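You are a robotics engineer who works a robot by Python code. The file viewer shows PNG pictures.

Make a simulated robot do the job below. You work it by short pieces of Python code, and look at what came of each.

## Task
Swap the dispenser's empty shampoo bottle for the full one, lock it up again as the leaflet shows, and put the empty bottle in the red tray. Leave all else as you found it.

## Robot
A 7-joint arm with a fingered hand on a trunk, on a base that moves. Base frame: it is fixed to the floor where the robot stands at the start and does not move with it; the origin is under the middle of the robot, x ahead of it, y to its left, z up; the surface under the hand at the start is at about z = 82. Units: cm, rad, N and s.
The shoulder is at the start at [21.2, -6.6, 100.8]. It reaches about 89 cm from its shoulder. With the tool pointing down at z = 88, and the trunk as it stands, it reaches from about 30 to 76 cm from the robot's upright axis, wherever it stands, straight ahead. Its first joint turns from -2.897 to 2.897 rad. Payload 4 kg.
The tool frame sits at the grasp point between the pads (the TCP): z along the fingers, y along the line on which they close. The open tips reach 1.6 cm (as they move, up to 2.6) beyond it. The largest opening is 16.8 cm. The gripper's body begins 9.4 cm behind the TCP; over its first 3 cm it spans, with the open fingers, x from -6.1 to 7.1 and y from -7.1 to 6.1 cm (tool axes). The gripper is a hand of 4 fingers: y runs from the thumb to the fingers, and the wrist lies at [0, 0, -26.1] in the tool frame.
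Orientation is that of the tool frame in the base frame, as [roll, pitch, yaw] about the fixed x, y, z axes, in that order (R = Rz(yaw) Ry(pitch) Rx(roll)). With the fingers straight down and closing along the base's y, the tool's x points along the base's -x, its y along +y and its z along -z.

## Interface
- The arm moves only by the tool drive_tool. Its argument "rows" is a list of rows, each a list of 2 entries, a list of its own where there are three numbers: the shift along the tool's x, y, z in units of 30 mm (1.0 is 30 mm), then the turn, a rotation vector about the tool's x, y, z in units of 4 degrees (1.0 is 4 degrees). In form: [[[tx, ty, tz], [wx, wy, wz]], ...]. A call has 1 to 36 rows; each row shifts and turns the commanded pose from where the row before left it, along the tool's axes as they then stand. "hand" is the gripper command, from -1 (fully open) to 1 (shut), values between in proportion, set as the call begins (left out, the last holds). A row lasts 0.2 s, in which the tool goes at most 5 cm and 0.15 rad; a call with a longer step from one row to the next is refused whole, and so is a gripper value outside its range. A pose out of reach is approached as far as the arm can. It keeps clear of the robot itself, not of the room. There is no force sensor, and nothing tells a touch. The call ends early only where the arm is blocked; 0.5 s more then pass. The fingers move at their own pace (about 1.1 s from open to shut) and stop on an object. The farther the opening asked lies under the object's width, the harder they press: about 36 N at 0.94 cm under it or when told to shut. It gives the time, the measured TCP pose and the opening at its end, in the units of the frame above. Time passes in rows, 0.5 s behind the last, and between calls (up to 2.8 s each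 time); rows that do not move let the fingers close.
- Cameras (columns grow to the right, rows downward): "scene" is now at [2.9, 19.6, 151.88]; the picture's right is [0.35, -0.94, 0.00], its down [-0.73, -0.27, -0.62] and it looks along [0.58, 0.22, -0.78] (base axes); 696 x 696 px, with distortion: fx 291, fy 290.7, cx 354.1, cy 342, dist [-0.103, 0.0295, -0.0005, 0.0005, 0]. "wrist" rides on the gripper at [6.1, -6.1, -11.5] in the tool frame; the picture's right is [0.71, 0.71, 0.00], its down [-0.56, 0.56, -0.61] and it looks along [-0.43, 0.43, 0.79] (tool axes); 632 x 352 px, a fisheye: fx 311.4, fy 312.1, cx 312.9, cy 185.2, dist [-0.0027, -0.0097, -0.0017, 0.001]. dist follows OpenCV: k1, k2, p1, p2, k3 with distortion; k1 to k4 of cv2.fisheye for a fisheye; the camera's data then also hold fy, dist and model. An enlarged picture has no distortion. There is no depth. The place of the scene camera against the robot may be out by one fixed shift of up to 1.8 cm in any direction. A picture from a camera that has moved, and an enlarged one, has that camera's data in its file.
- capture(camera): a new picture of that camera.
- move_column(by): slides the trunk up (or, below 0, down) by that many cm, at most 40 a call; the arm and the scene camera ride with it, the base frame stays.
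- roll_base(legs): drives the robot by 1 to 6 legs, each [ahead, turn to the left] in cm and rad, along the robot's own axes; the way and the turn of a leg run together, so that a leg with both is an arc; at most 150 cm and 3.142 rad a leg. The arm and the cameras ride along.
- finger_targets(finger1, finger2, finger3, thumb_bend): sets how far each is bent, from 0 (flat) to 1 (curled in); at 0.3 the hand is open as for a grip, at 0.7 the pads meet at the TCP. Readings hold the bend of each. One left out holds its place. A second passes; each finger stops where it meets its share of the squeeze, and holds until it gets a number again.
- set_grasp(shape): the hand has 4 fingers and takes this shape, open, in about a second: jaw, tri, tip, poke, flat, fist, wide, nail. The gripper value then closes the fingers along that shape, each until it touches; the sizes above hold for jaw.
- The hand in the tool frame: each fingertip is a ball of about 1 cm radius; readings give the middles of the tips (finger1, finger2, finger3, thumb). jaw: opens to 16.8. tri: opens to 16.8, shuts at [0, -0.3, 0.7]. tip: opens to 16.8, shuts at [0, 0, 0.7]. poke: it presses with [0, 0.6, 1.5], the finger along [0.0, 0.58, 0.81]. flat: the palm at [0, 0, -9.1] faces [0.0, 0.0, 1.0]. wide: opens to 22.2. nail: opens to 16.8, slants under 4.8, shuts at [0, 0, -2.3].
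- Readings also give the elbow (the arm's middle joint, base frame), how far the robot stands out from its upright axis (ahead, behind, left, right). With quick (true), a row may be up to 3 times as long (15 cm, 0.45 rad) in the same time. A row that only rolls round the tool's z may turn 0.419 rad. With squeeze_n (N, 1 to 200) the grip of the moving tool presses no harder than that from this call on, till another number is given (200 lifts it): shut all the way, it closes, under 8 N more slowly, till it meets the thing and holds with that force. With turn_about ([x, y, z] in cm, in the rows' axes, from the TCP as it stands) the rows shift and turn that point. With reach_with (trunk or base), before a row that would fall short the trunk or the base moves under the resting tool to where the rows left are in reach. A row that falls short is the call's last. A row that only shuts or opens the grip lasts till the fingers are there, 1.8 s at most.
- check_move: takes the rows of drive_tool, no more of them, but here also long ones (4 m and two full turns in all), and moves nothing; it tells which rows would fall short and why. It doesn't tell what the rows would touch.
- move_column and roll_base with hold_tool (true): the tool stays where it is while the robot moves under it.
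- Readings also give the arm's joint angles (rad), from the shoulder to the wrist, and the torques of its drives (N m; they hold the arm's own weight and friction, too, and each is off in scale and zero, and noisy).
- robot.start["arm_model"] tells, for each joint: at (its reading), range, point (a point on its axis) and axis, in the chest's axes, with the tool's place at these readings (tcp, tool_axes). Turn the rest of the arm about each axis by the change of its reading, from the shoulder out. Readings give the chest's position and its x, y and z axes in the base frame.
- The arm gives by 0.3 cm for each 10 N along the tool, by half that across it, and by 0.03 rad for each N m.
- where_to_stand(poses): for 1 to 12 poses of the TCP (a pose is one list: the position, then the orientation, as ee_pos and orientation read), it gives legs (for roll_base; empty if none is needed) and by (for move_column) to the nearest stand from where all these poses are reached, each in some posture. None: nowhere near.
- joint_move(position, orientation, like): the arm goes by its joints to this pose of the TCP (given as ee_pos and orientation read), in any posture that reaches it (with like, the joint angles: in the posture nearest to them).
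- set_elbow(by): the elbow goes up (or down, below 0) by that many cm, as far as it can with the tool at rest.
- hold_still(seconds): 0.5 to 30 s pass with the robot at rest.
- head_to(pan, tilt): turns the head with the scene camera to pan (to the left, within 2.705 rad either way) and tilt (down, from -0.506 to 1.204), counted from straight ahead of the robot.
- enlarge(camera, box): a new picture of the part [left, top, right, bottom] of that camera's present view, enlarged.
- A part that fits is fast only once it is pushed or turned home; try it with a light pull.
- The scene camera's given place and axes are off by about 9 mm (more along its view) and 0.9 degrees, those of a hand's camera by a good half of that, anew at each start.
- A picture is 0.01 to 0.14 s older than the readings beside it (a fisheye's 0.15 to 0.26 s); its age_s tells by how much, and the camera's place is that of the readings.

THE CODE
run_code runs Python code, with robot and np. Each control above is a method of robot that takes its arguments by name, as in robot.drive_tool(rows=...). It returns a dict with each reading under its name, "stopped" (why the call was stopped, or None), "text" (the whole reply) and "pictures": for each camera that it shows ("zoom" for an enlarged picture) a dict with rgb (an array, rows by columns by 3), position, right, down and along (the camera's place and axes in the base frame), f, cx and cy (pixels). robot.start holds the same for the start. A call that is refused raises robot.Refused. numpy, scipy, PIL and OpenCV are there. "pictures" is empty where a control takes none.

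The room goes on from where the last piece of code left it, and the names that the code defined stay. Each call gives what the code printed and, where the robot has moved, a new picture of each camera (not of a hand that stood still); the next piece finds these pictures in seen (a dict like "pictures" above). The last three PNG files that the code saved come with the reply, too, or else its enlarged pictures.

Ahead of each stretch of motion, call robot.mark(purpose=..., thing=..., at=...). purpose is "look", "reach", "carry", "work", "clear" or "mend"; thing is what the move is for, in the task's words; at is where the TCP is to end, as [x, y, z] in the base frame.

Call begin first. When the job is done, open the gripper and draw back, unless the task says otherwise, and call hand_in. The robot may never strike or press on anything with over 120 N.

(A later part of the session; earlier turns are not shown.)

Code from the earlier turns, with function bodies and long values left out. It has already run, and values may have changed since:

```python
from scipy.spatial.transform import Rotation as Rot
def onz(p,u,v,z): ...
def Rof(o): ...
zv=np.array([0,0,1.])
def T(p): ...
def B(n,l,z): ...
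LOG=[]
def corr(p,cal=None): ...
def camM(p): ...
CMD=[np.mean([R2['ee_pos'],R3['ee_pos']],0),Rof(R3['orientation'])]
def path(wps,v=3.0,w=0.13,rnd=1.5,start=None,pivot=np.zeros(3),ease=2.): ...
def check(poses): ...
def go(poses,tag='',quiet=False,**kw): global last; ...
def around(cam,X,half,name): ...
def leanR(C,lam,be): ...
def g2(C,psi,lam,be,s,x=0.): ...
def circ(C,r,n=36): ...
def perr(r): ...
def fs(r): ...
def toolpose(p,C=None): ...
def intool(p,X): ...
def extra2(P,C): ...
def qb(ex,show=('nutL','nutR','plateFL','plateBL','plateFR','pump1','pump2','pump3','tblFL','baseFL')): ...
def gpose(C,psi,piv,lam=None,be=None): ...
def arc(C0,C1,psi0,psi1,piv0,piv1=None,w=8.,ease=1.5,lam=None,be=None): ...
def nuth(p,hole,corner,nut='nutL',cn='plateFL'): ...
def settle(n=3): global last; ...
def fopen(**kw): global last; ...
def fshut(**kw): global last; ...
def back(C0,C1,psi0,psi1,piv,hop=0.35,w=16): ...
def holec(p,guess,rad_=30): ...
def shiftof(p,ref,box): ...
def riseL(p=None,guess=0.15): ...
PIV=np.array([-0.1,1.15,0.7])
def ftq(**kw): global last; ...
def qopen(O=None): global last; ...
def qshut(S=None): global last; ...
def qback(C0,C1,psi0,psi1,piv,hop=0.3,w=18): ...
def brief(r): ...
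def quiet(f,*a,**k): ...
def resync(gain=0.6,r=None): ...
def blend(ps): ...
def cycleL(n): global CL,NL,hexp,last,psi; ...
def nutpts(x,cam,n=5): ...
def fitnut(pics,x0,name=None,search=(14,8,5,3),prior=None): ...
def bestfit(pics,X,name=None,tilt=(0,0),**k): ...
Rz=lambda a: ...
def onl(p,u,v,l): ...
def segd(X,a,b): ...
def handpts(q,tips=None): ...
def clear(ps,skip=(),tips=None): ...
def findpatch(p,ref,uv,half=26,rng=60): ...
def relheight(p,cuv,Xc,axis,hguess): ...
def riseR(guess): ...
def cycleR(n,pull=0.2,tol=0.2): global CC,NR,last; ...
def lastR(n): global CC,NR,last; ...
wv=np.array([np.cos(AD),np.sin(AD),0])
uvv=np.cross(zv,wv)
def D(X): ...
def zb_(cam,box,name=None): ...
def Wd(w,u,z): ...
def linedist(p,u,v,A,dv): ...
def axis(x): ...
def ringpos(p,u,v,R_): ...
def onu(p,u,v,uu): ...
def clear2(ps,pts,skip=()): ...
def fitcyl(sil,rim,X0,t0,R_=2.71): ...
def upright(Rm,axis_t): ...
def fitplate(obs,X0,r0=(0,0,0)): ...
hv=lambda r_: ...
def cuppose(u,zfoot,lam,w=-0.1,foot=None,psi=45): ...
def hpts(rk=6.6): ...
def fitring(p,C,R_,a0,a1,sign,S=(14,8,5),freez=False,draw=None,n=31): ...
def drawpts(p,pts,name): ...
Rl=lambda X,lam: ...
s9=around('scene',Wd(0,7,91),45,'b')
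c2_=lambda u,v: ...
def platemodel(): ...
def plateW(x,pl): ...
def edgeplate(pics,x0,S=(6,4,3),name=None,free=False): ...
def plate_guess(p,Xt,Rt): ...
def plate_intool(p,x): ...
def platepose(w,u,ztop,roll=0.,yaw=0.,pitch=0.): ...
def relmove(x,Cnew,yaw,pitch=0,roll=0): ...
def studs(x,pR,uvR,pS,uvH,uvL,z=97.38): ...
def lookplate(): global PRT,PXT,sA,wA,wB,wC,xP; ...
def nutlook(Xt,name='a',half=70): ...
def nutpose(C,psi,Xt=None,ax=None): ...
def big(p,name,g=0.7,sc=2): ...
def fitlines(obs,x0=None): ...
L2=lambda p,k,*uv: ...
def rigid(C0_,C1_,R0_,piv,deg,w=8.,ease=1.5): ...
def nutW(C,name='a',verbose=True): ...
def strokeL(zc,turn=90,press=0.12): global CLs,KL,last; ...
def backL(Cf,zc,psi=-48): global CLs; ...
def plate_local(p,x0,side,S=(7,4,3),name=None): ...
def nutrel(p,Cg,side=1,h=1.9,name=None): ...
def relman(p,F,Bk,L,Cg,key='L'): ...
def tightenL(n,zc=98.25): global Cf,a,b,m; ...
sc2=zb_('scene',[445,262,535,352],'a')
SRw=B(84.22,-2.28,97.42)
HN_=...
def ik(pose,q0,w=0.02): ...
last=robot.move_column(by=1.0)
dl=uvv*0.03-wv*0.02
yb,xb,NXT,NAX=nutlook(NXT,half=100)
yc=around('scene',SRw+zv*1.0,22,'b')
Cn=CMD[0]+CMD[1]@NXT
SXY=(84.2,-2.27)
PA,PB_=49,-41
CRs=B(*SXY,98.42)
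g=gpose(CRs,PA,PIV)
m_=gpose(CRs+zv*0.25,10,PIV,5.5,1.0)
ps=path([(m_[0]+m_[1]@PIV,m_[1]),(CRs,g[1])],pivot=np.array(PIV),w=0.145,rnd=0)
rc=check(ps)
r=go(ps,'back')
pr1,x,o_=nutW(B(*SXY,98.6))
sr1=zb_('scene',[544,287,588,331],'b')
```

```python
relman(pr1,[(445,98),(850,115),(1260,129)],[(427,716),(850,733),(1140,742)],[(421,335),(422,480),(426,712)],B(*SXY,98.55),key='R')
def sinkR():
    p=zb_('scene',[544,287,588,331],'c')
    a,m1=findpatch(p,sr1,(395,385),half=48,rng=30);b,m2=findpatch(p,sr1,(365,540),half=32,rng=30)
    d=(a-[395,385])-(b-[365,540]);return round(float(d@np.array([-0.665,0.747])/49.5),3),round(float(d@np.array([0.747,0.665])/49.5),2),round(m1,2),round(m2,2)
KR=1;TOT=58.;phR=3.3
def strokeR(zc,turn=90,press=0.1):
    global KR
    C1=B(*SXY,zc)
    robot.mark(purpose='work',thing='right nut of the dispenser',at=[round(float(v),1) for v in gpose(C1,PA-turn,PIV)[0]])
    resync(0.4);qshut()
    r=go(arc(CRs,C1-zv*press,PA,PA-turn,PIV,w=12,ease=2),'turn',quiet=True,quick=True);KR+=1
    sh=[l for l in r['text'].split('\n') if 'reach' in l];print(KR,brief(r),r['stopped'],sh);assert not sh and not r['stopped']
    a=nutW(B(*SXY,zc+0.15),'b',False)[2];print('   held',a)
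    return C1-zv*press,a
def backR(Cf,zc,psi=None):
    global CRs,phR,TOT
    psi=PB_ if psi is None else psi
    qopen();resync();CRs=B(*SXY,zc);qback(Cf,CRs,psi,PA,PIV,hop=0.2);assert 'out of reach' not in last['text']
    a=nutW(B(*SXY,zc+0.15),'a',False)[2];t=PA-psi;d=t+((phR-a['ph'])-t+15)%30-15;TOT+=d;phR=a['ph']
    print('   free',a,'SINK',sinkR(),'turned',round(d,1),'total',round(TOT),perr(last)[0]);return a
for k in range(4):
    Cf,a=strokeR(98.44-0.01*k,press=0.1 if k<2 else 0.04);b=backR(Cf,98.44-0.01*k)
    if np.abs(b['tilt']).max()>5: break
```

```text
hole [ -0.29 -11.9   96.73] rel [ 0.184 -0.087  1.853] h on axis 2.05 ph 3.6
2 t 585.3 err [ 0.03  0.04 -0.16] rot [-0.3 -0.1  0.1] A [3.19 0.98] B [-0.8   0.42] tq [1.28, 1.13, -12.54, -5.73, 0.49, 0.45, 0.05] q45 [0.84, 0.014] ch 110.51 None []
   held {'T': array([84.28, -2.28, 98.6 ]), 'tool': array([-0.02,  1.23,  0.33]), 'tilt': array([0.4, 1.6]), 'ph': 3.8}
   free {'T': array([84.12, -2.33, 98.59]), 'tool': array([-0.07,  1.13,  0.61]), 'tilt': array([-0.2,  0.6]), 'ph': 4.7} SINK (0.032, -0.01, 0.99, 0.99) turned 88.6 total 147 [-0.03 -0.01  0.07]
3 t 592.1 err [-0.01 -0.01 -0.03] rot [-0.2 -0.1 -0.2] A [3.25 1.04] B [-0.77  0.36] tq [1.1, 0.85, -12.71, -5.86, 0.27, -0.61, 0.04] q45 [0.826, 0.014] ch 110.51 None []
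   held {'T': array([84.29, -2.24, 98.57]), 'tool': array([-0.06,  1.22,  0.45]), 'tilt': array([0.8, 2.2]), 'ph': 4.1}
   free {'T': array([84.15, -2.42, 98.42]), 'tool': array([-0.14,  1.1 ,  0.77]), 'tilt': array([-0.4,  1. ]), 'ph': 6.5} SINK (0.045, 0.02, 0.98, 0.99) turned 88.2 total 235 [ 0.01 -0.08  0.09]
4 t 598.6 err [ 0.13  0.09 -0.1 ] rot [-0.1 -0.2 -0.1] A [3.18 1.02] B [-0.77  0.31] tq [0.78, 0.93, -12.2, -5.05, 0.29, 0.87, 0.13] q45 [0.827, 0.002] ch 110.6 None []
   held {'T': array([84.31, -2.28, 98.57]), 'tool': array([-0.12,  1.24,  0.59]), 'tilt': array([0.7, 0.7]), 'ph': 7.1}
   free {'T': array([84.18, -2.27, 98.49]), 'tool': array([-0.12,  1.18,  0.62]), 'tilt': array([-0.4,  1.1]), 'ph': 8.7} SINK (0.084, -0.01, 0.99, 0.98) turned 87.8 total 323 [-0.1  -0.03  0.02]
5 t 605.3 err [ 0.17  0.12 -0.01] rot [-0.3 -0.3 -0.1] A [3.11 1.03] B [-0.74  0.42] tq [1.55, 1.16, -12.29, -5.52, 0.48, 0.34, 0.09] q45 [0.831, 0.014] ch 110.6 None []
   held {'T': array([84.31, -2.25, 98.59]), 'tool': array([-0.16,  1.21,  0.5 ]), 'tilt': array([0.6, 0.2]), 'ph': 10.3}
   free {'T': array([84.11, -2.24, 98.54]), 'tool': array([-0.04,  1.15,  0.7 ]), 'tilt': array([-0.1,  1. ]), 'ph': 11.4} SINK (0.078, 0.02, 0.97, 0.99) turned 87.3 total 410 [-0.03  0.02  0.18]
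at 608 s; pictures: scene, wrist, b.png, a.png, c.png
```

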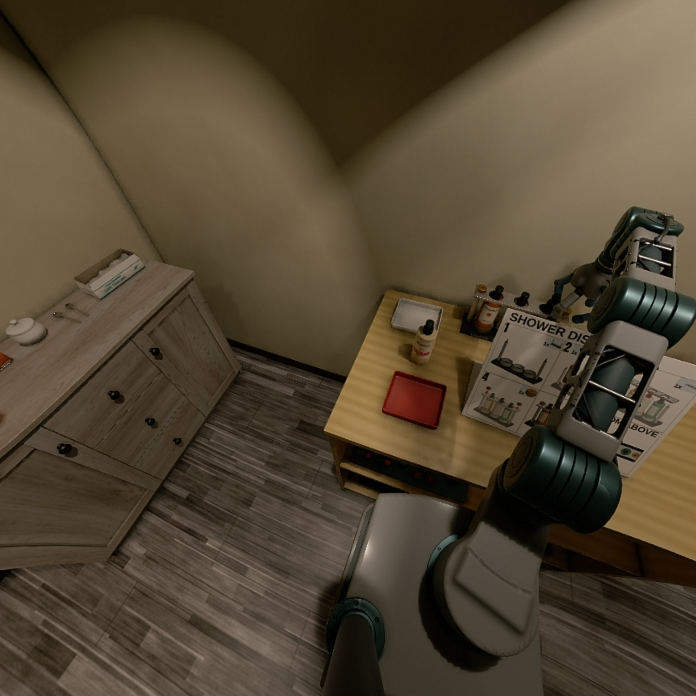

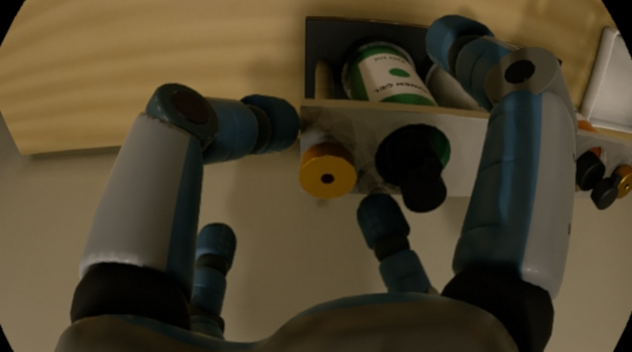

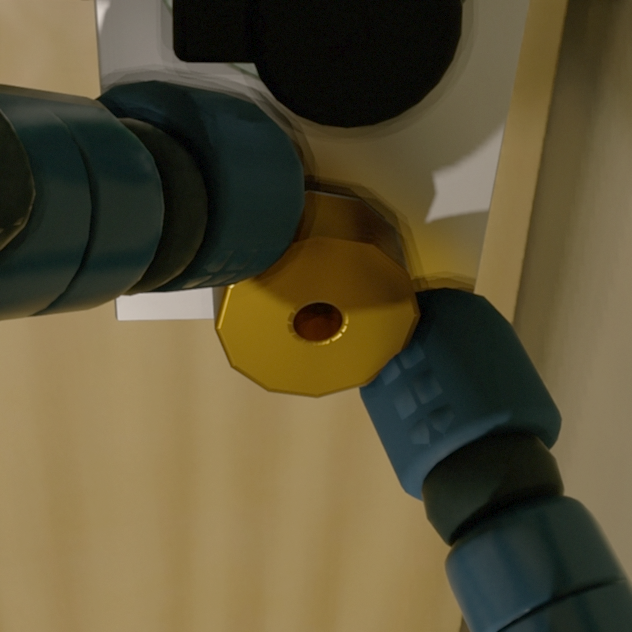

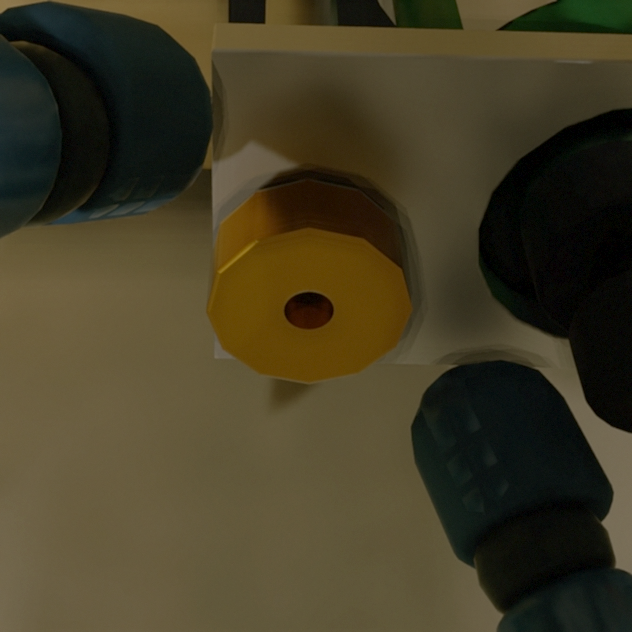

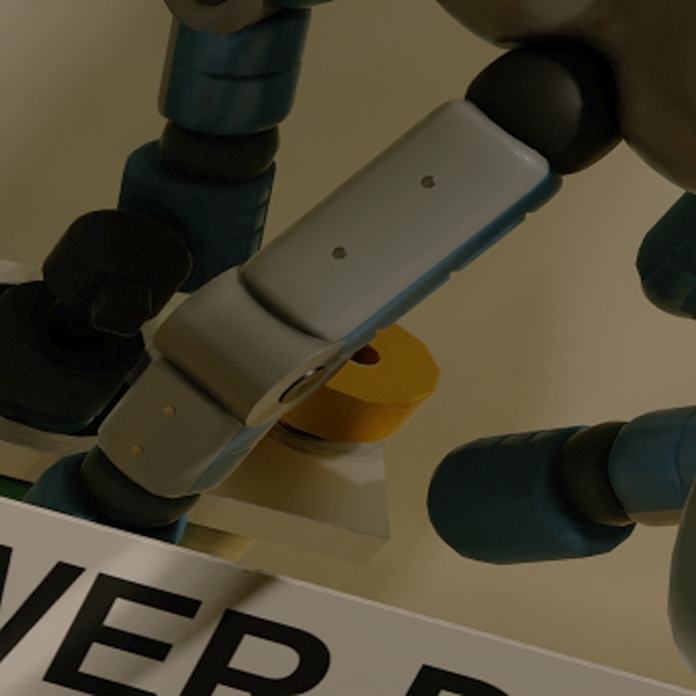

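```python
for k in range(10):
    zc=max(98.28,98.39-0.013*k)
    Cf,a=strokeR(zc,press=0.03)
    d=(phR-a['ph']-88.5+15)%30-15
    if abs(d)>5 or abs(last['joint torques'][5])>2.2 or abs(a['tool'][0]+0.08)>0.35: print('check',d);break
    b=backR(Cf,zc)
```

```text
6 t 612.1 err [-0.11  0.07  0.  ] rot [-0.3 -0.2 -0.5] A [3.35 1.05] B [-0.87  0.63] tq [0.21, 0.5, -11.49, -5.19, 0.15, -0.45, 0.0] q45 [0.82, 0.017] ch 110.6 None []
   held {'T': array([84.21, -2.22, 98.55]), 'tool': array([-0.01,  1.22,  0.58]), 'tilt': array([0.4, 0.4]), 'ph': 13.7}
   free {'T': array([84.07, -2.31, 98.49]), 'tool': array([0.01, 1.12, 0.6 ]), 'tilt': array([-0.1,  0.6]), 'ph': 14.9} SINK (0.118, 0.02, 0.97, 0.98) turned 86.5 total 496 [-0.   -0.08  0.04]
7 t 619.1 err [ 0.06  0.05 -0.07] rot [-0.2  0.1 -0.3] A [3.19 1.02] B [-0.84  0.42] tq [-0.17, -0.92, -12.55, -6.78, -0.25, -0.99, -0.06] q45 [0.815, 0.012] ch 110.6 None []
   held {'T': array([84.35, -2.18, 98.46]), 'tool': array([0.08, 1.19, 0.46]), 'tilt': array([0.8, 0.5]), 'ph': 24.3}
check -7.900000000000006
at 619 s; pictures: scene, wrist, a.png, c.png, b.png
```

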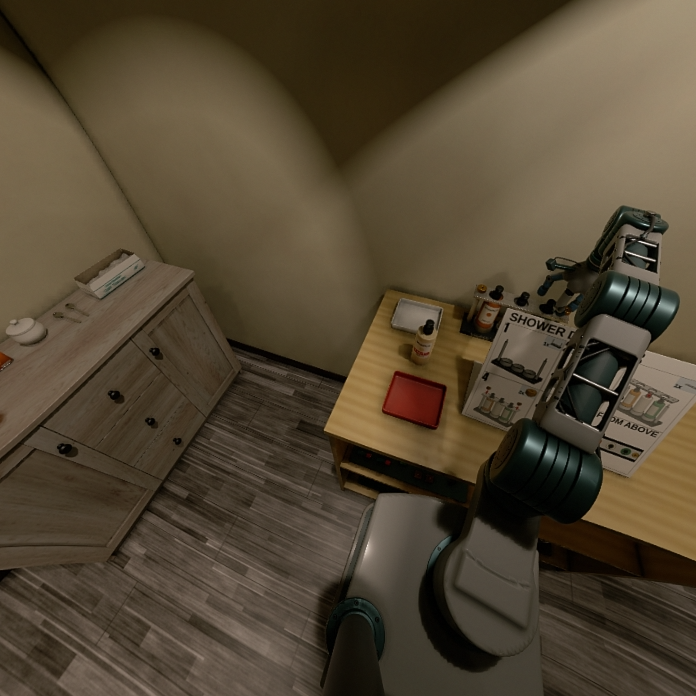

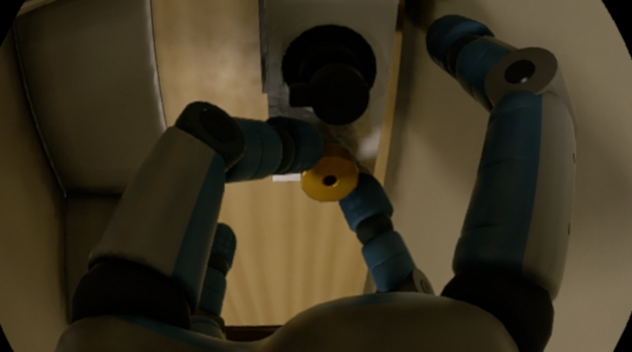

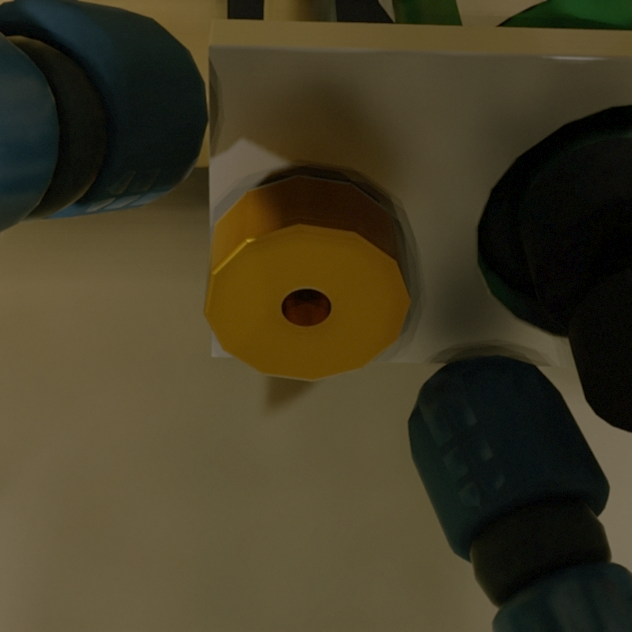

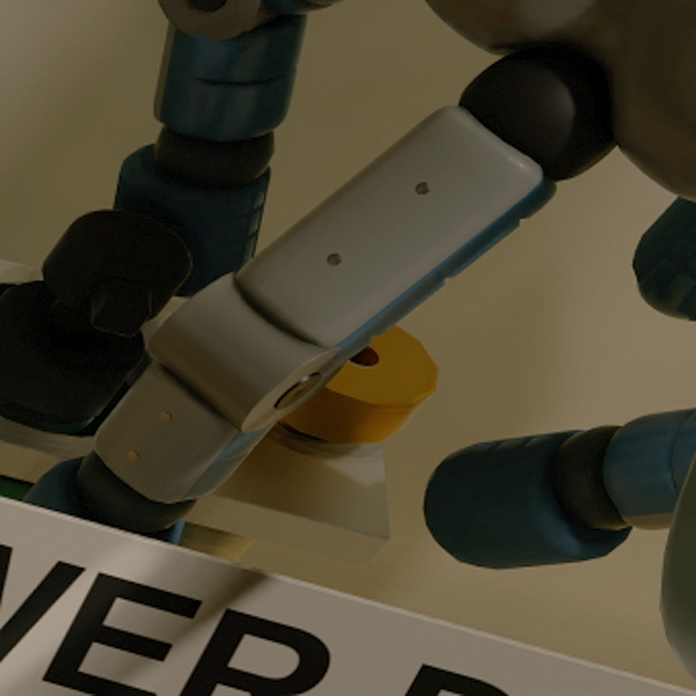

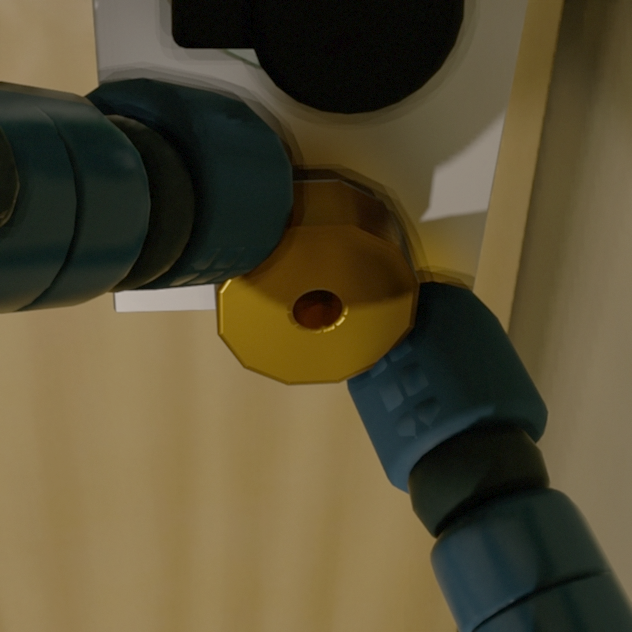

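```python
b=backR(Cf,98.37)
for k in range(9):
    if TOT>1290: break
    zc=max(98.28,98.36-0.013*k)
    Cf,a=strokeR(zc,press=0.03)
    d=(phR-a['ph']-88.5+15)%30-15
    if abs(d)>11 or abs(last['joint torques'][5])>2.2 or abs(a['tool'][0]+0.08)>0.35: print('check',d);break
    b=backR(Cf,zc)
```

```text
free {'T': array([84.13, -2.31, 98.34]), 'tool': array([-0.01,  1.16,  0.62]), 'tilt': array([-0.5,  0.8]), 'ph': 24.0} SINK (0.153, 0.0, 0.99, 0.98) turned 80.9 total 577 [-0.03 -0.11 -0.14]
8 t 625.7 err [-0.08 -0.06  0.01] rot [ 0.  -0.  -0.2] A [3.14 1.09] B [-0.81  0.52] tq [0.34, -0.02, -13.54, -6.81, -0.22, -0.91, 0.06] q45 [0.822, 0.002] ch 110.56 None []
   held {'T': array([84.28, -2.25, 98.47]), 'tool': array([0.07, 1.14, 0.56]), 'tilt': array([1.1, 1.4]), 'ph': 26.9}
   free {'T': array([84.14, -2.34, 98.43]), 'tool': array([-0.15,  1.17,  0.75]), 'tilt': array([-0.3,  1. ]), 'ph': 27.9} SINK (0.171, 0.0, 0.99, 0.98) turned 86.1 total 663 [-0.18 -0.03  0.15]
9 t 632.3 err [ 0.22  0.   -0.07] rot [-0.1 -0.1 -0.3] A [3.12 1.02] B [-0.9   0.71] tq [-0.22, -0.1, -11.21, -4.26, 0.06, 0.83, 0.01] q45 [0.806, 0.0] ch 110.56 None []
   held {'T': array([84.29, -2.25, 98.32]), 'tool': array([-0.1 ,  1.06,  0.63]), 'tilt': array([0.7, 1.5]), 'ph': 2.9}
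   free {'T': array([84.12, -2.24, 98.46]), 'tool': array([-0.15,  1.11,  0.55]), 'tilt': array([-0.3,  0.9]), 'ph': 1.7} SINK (0.197, -0.01, 0.99, 0.98) turned 86.2 total 750 [-0.05  0.1   0.04]
10 t 639.0 err [ 0.12 -0.06 -0.16] rot [-0.4 -0.1  0. ] A [3.08 1.05] B [-0.78  0.58] tq [0.43, 0.61, -11.78, -5.23, 0.15, -0.3, 0.09] q45 [0.815, 0.026] ch 110.56 None []
   held {'T': array([84.35, -2.33, 98.35]), 'tool': array([-0.04,  1.19,  0.55]), 'tilt': array([0.7, 1.1]), 'ph': 4.2}
   free {'T': array([84.16, -2.37, 98.41]), 'tool': array([0.06, 1.16, 0.48]), 'tilt': array([-0.1,  0.5]), 'ph': 4.0} SINK (0.22, 0.02, 0.99, 0.98) turned 87.7 total 837 [ 0.05 -0.24 -0.16]
11 t 645.7 err [-0.09 -0.03 -0.12] rot [-0.3  0.1 -0.4] A [3.04 0.91] B [-0.76  0.66] tq [-0.59, -1.15, -12.31, -5.84, -0.32, -0.16, -0.06] q45 [0.827, 0.026] ch 110.56 None []
   held {'T': array([84.36, -2.16, 98.41]), 'tool': array([0.14, 1.19, 0.48]), 'tilt': array([0.6, 2.4]), 'ph': 4.8}
   free {'T': array([84.12, -2.4 , 98.25]), 'tool': array([0.08, 1.04, 0.53]), 'tilt': array([0.1, 1.1]), 'ph': 6.2} SINK (0.253, 0.02, 0.99, 0.97) turned 87.8 total 925 [ 0.12 -0.21 -0.23]
12 t 652.4 err [-0.08 -0.17 -0.27] rot [-0.2  0.1 -0.3] A [3.15 0.88] B [-0.97  0.51] tq [-1.02, -1.07, -13.08, -6.41, -0.3, -0.64, -0.03] q45 [0.812, 0.017] ch 110.56 None []
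   held {'T': array([84.3 , -2.25, 98.31]), 'tool': array([0.13, 1.16, 0.5 ]), 'tilt': array([0.9, 2.5]), 'ph': 6.0}
   free {'T': array([84.28, -2.38, 98.35]), 'tool': array([0.07, 1.12, 0.61]), 'tilt': array([0.1, 0.9]), 'ph': 6.5} SINK (0.287, 0.0, 0.99, 0.97) turned 89.7 total 1015 [ 0.23 -0.15  0.03]
13 t 659.8 err [-0.07 -0.19 -0.06] rot [-0.1 -0.  -0.3] A [3.09 0.89] B [-0.86  0.45] tq [-1.37, -1.82, -13.1, -6.59, -0.63, -0.36, -0.06] q45 [0.833, 0.002] ch 110.59 None []
   held {'T': array([84.34, -2.31, 98.36]), 'tool': array([0.15, 1.2 , 0.53]), 'tilt': array([0.5, 3.1]), 'ph': 6.7}
   free {'T': array([84.21, -2.32, 98.32]), 'tool': array([-0.01,  1.03,  0.59]), 'tilt': array([-0.3,  1.1]), 'ph': 7.2} SINK (0.338, 0.02, 0.98, 0.98) turned 89.3 total 1104 [ 0.21  0.02 -0.1 ]
14 t 666.8 err [-0.05 -0.   -0.04] rot [-0.1 -0.  -0.2] A [3.21 0.86] B [-0.75  0.57] tq [-0.34, 0.17, -12.71, -5.96, -0.08, -0.37, -0.03] q45 [0.824, 0.005] ch 110.59 None []
   held {'T': array([84.25, -2.26, 98.27]), 'tool': array([0.04, 1.26, 0.6 ]), 'tilt': array([0.6, 2.3]), 'ph': 7.8}
   free {'T': array([84.14, -2.2 , 98.21]), 'tool': array([0.01, 1.1 , 0.78]), 'tilt': array([-0.3,  1.3]), 'ph': 7.8} SINK (0.346, 0.04, 0.98, 0.98) turned 89.4 total 1194 [0.07 0.07 0.03]
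15 t 674.5 err [ 0.05  0.1  -0.01] rot [ 0.1  0.2 -0.6] A [3.23 0.97] B [-0.79  0.56] tq [-0.74, -0.84, -12.22, -6.57, -0.46, -1.45, 0.02] q45 [0.808, -0.009] ch 110.56 None []
   held {'T': array([84.38, -2.26, 98.2 ]), 'tool': array([0.03, 1.24, 0.76]), 'tilt': array([0.8, 2.7]), 'ph': 7.3}
   free {'T': array([84.22, -2.33, 98.3 ]), 'tool': array([-0.03,  1.05,  0.72]), 'tilt': array([-0.4,  1.2]), 'ph': 7.5} SINK (0.376, 0.01, 0.98, 0.98) turned 90.3 total 1284 [0.11 0.05 0.13]
16 t 681.2 err [-0.03 -0.09 -0.13] rot [ 0.  -0.2 -0.2] A [3.12 0.99] B [-0.72  0.6 ] tq [-0.47, -0.65, -11.96, -5.38, -0.39, -0.8, 0.03] q45 [0.827, 0.007] ch 110.54 None []
   held {'T': array([84.34, -2.36, 98.11]), 'tool': array([0.08, 1.25, 0.74]), 'tilt': array([0.7, 2.6]), 'ph': 7.3}
   free {'T': array([84.12, -2.36, 98.11]), 'tool': array([-0.04,  1.07,  0.57]), 'tilt': array([-0.1,  1.1]), 'ph': 9.0} SINK (0.394, 0.04, 0.98, 0.98) turned 88.5 total 1372 [-0.02 -0.1  -0.3 ]
at 684 s; pictures: scene, wrist, b.png, a.png, c.png
```

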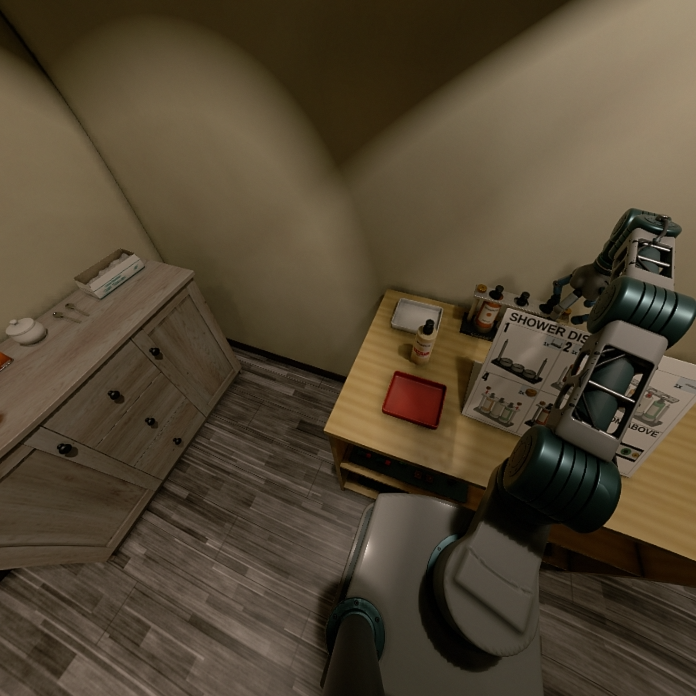

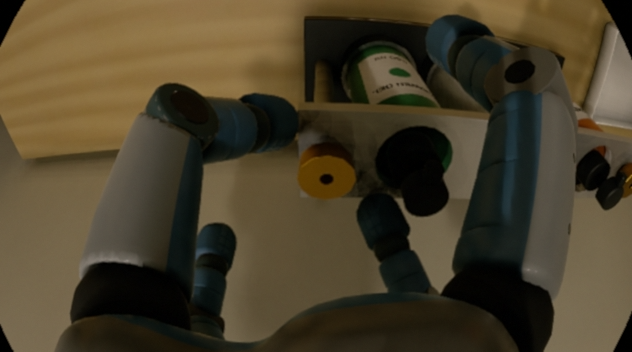

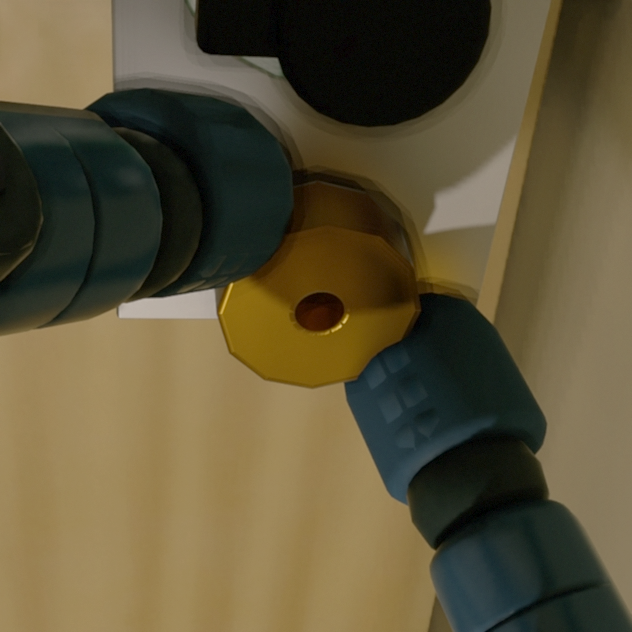

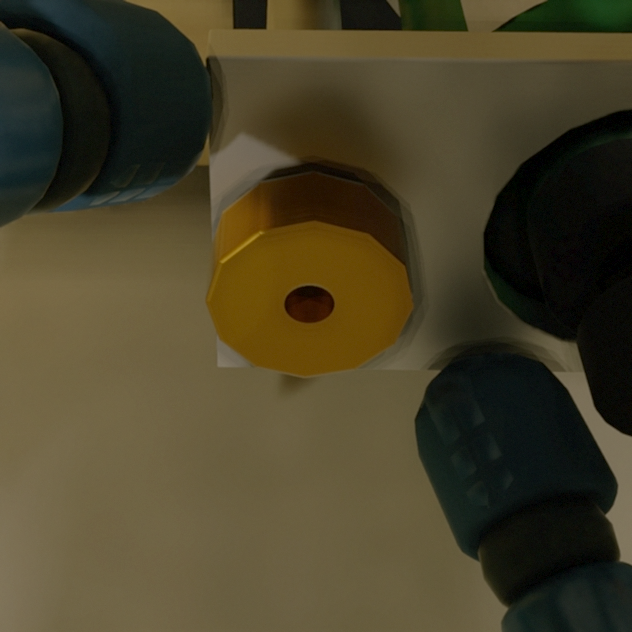

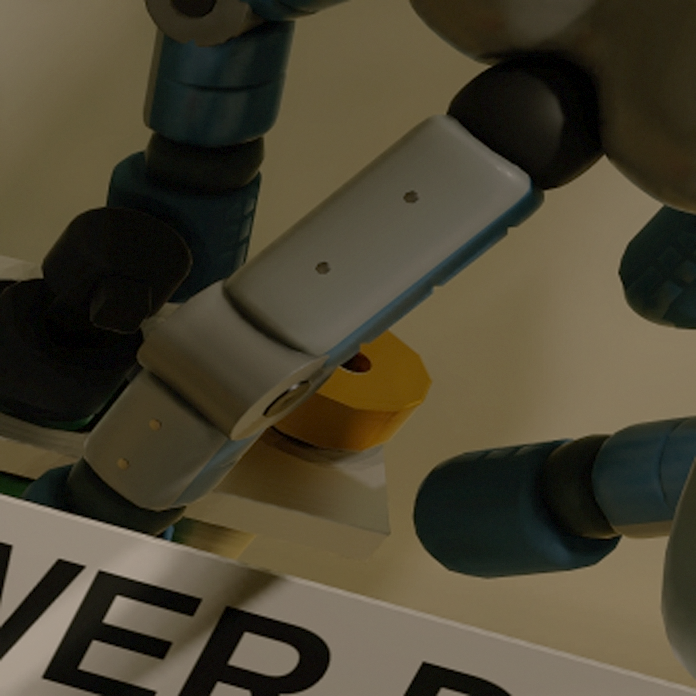

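```python
pr2=quiet(around,'wrist',B(*SXY,98.2),85,'a');big(pr2,'a')
sc3=zb_('scene',[445,262,535,352],'b')
for nm,pp in (('before',s9),('slid',sc2),('now',sc3)):
    uv,m=findpatch(pp,s9,(140,530),half=40,rng=40);print(nm,uv.round(1),round(m,2),D(onz(corr(pp),*uv,83.0)).round(2))
```

```text
before [140. 530.] 1.0 [-5.24 12.02 83.  ]
slid [132.1 544.1] 0.98 [-6.17 12.16 83.  ]
now [144. 547.] 0.99 [-6.21 11.63 83.  ]
at 684 s; pictures: a.png, b.png
```

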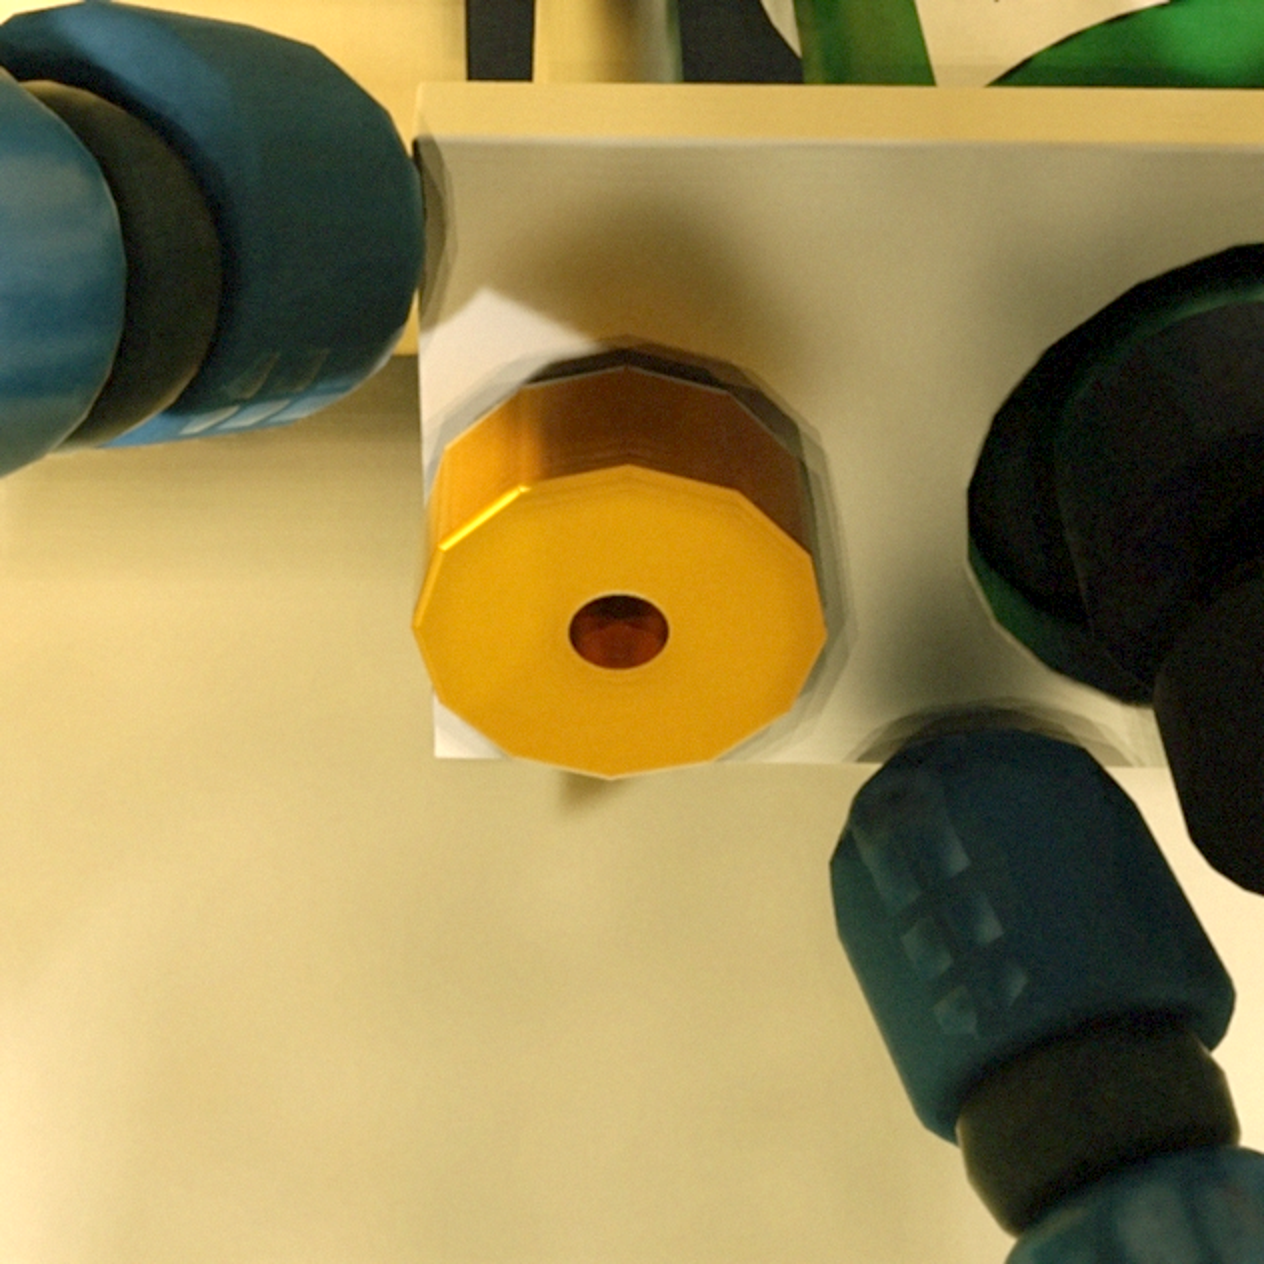

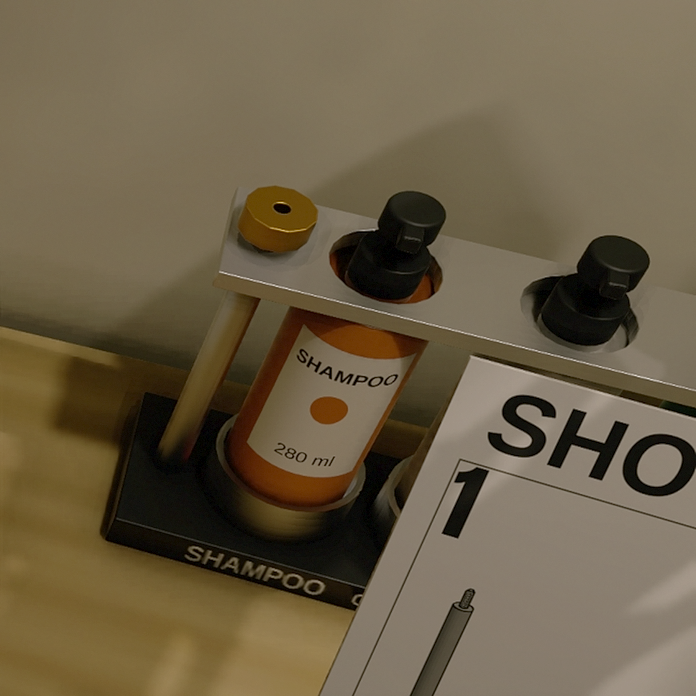

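```python
fitlines(L2(pr1,'F',(445,98),(850,115),(1260,129))+L2(pr1,'B',(427,716),(850,733),(1140,742))+L2(pr1,'R',(421,335),(422,480),(426,712)))
F_=[(440,137),(850,142),(1260,147)];B_=[(436,756),(800,762),(1160,767)];R_=[(418,335),(424,480),(435,752)]
fitlines(L2(pr2,'F',*F_)+L2(pr2,'B',*B_)+L2(pr2,'R',*R_));relman(pr2,F_,B_,R_,B(*SXY,98.2),key='R')
print(perr(last),last['joint angles'])
print([(l['time'],np.degrees(Rot.from_matrix(Rof(l['orientation'])@gpose(CRs,PA,PIV)[1].T).as_rotvec()).round(1).tolist()) for t,l in LOG if t=='back' and l['time']>580])
```

```text
plate [-0.78 -0.08 96.73] yaw 2.38 res 0.012
plate [-1.09 -0.1  96.63] yaw 4.21 res 0.005
hole [ -0.22 -11.9   96.63] rel [ 0.079 -0.102  1.533] h on axis 1.61 ph 8.7
(array([-0.02, -0.1 , -0.3 ]), array([ 0.1, -0.1,  0.2])) [0.279, -0.035, 0.883, 0.801, -0.01, 1.377, -1.014]
[(581.5, [-0.2, -0.1, -0.2]), (588.5, [0.1, -0.0, 0.3]), (594.9, [0.2, -0.1, 0.3]), (601.6, [0.1, 0.0, 0.1]), (608.3, [0.1, 0.1, 0.0]), (615.2, [-0.1, -0.2, 0.0]), (622.0, [0.1, 0.2, 0.1]), (628.6, [0.1, 0.1, 0.1]), (635.5, [0.1, 0.0, 0.2]), (642.2, [-0.1, -0.1, -0.1]), (648.8, [0.4, 0.1, 0.1]), (655.6, [0.1, -0.4, -0.1]), (663.0, [-0.2, -0.1, -0.2]), (670.5, [0.2, 0.1, 0.3]), (677.7, [0.2, 0.1, 0.3]), (684.3, [0.2, -0.1, 0.2])]
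at 684 s; pictures: none, as the robot has not moved
```

```python
def finishR(zc=98.27,steps=(40,20,20)):
    global psiR,TOT,phH
    C1=B(*SXY,zc)
    robot.mark(purpose='work',thing='right nut of the dispenser',at=[round(float(v),1) for v in gpose(C1,PA-80,PIV)[0]])
    resync(0.4);qshut();a=nutW(B(*SXY,98.2),'b',False)[2];phH=a['ph'];print('  gripped',a);psiR=PA;Cp=CRs
    for st_ in steps:
        r=go(arc(Cp,C1,psiR,psiR-st_,PIV,w=8,ease=1.2),'turn',quiet=True);psiR-=st_;Cp=C1
        a=nutW(B(*SXY,98.2),'b',False)[2];d=st_+((phH-a['ph'])-st_+25)%30-25;phH=a['ph']
        print(psiR,'turned',round(d,1),'of',st_,a['tool'],a['T'],brief(r))
        if d<st_-8 or abs(r['joint torques'][5])>2.2: return False
    return True
ok=finishR()
```

```text
gripped {'T': array([84.13, -2.28, 98.21]), 'tool': array([0.2 , 1.26, 0.67]), 'tilt': array([-0. ,  0.9]), 'ph': 3.8}
9 turned 34.2 of 40 [0.03 1.08 0.72] [84.12 -2.24 98.27] t 687.5 err [-0.01 -0.05  0.08] rot [ 0.   0.1 -0. ] A [3.26 0.96] B [-0.92  0.74] tq [-0.14, -0.38, -11.52, -5.43, -0.26, -0.28, 0.08] q45 [0.84, 0.005] ch 110.47
-11 turned 21.1 of 20 [0.04 1.15 0.67] [84.21 -2.36 98.14] t 688.6 err [ 0.06 -0.17 -0.16] rot [-0.1  0.3 -0.2] A [3.15 0.96] B [-0.89  0.58] tq [-0.86, -0.71, -12.4, -6.8, -0.36, -1.06, 0.06] q45 [0.836, 0.016] ch 110.47
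-31 turned 19.1 of 20 [0.05 1.14 0.66] [84.31 -2.3  98.21] t 689.8 err [ 0.04 -0.13 -0.03] rot [-0.1  0.1 -0.1] A [3.15 0.96] B [-0.89  0.58] tq [-0.48, -0.55, -12.44, -6.52, -0.23, -1.06, 0.06] q45 [0.827, 0.021] ch 110.47
at 690 s; pictures: scene, wrist, b.png
```

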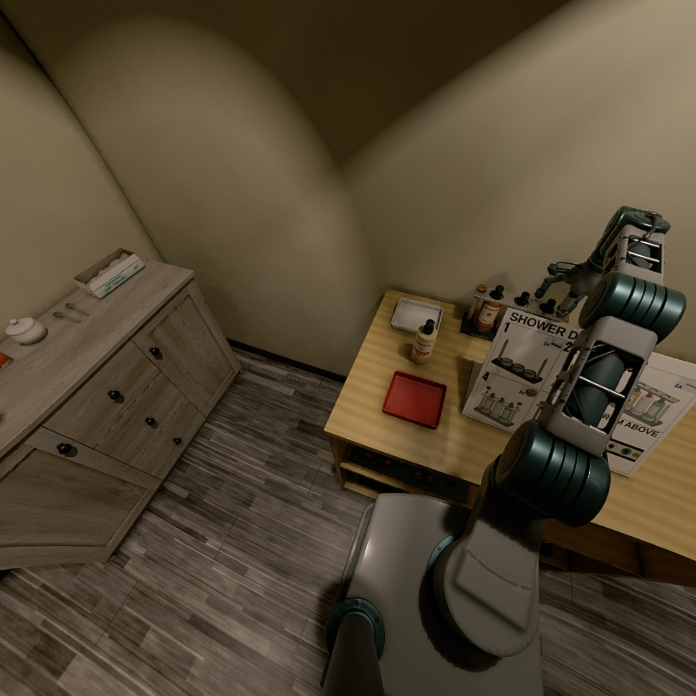

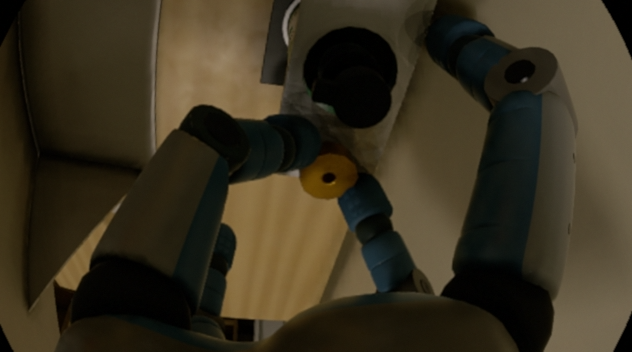

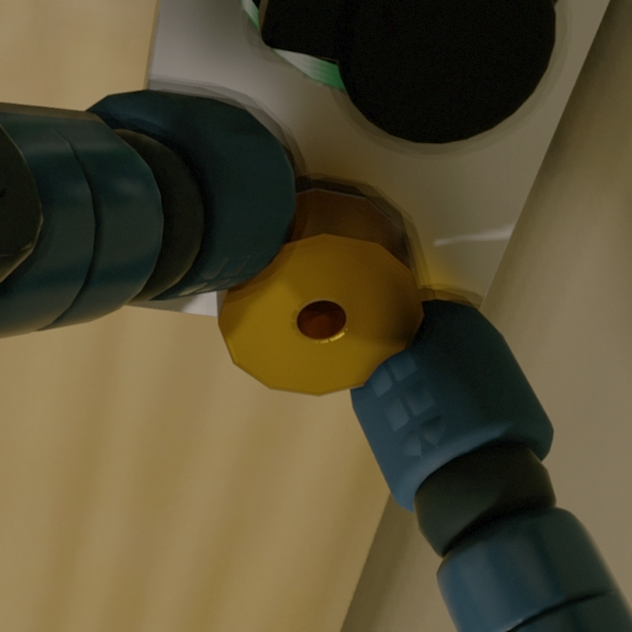

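```python
import inspect
robot.mark(purpose='work',thing='right nut of the dispenser',at=[round(float(v),1) for v in gpose(B(*SXY,98.28),PA,PIV)[0]])
a=backR(B(*SXY,98.27),98.28,psi=psiR)
res=finishR(steps=(20,20,20,20));print(res,psiR)
```

```text
free {'T': array([84.2 , -2.34, 98.17]), 'tool': array([-0.07,  1.11,  0.78]), 'tilt': array([-0.2,  0.8]), 'ph': 20.8} SINK (0.459, 0.06, 0.98, 0.97) turned 78.2 total 1451 [ 0.03 -0.03 -0.08]
  gripped {'T': array([84.13, -2.27, 98.19]), 'tool': array([0.01, 1.11, 0.76]), 'tilt': array([0.6, 0.5]), 'ph': 20.2}
29 turned 18.4 of 20 [0.   1.15 0.7 ] [84.15 -2.35 98.22] t 695.3 err [ 0.1  -0.14 -0.14] rot [-0.2 -0.   0.2] A [3.19 1.01] B [-0.85  0.49] tq [-0.31, -0.31, -13.41, -7.46, 0.09, -1.42, 0.12] q45 [0.82, 0.019] ch 110.47
9 turned 10.3 of 20 [-0.13  1.17  0.7 ] [84.16 -2.27 98.22] t 696.5 err [ 0.04  0.14 -0.02] rot [-0.3  0.  -0.1] A [3.19 1.01] B [-0.77  0.3 ] tq [0.53, -0.09, -12.8, -6.57, 0.17, -1.53, 0.07] q45 [0.855, 0.017] ch 110.47
False 9
at 697 s; pictures: scene, wrist, a.png, c.png, b.png
```

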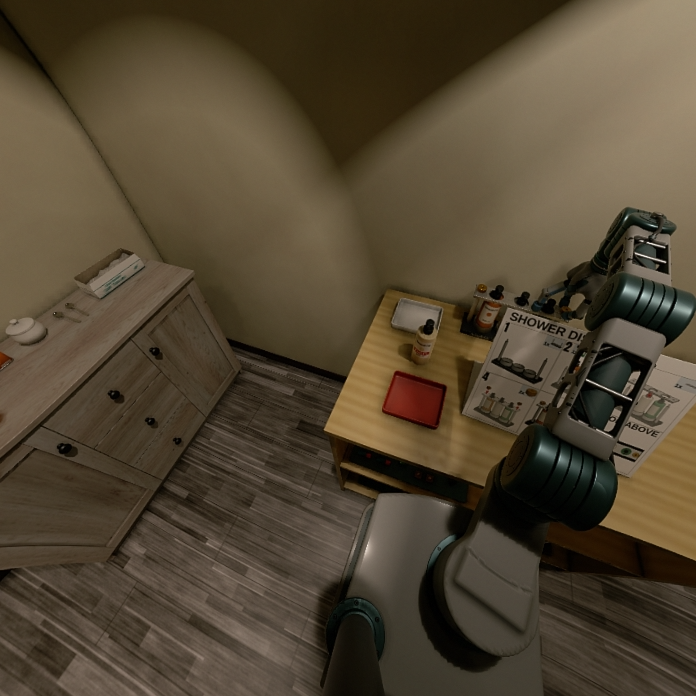

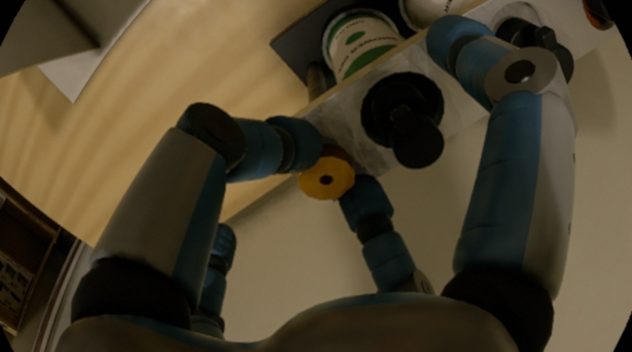

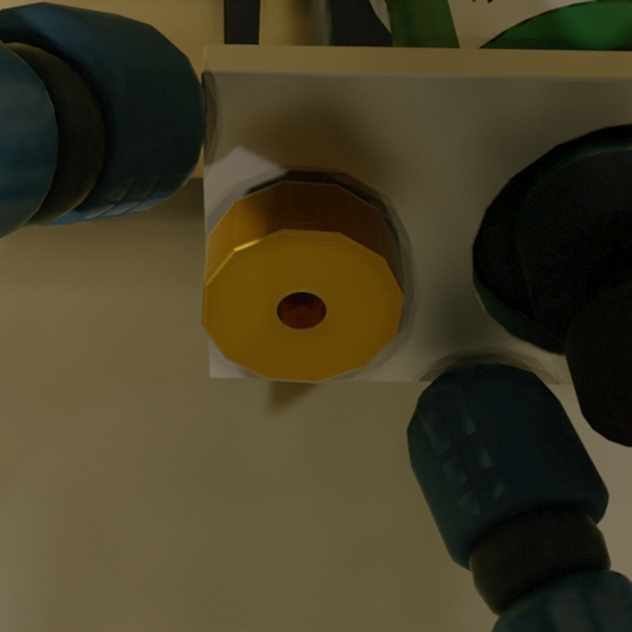

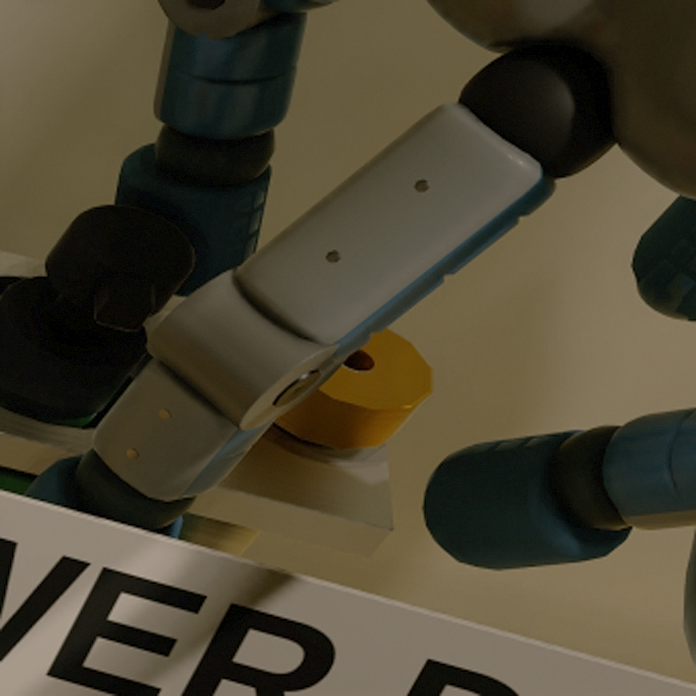

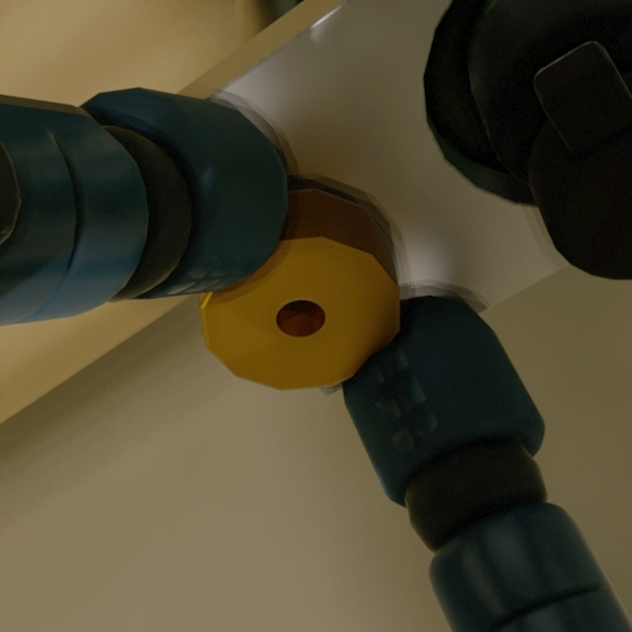

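```python
C1=B(*SXY,98.27)
def stepR(st_):
    global psiR,phH
    robot.mark(purpose='work',thing='right nut of the dispenser',at=[round(float(v),1) for v in gpose(C1,psiR-st_,PIV)[0]])
    r=go(arc(C1,C1,psiR,psiR-st_,PIV,w=8,ease=1.2),'turn',quiet=True);psiR-=st_
    a=nutW(B(*SXY,98.2),'b',False)[2];d=((phH-a['ph'])+8)%30-8;phH=a['ph']
    print(psiR,'turned',round(d,1),'of',st_,a,brief(r), r['fingertips'])
stepR(15)
```

```text
-6 turned 12.1 of 15 {'T': array([84.26, -2.29, 98.23]), 'tool': array([-0.18,  1.19,  0.7 ]), 'tilt': array([0.5, 0.1]), 'ph': 9.4} t 697.6 err [-0.01  0.03 -0.02] rot [-0.2 -0.2  0.1] A [3.19 1.01] B [-0.7   0.35] tq [1.02, 0.78, -12.77, -6.66, 0.41, -1.46, 0.17] q45 [0.873, 0.0] ch 110.47 [[8.02, -0.05, 0.64], [0.07, 3.19, 1.01], [-7.87, -0.01, 0.66], [-0.01, -0.7, 0.35]]
at 698 s; pictures: scene, wrist, b.png
```

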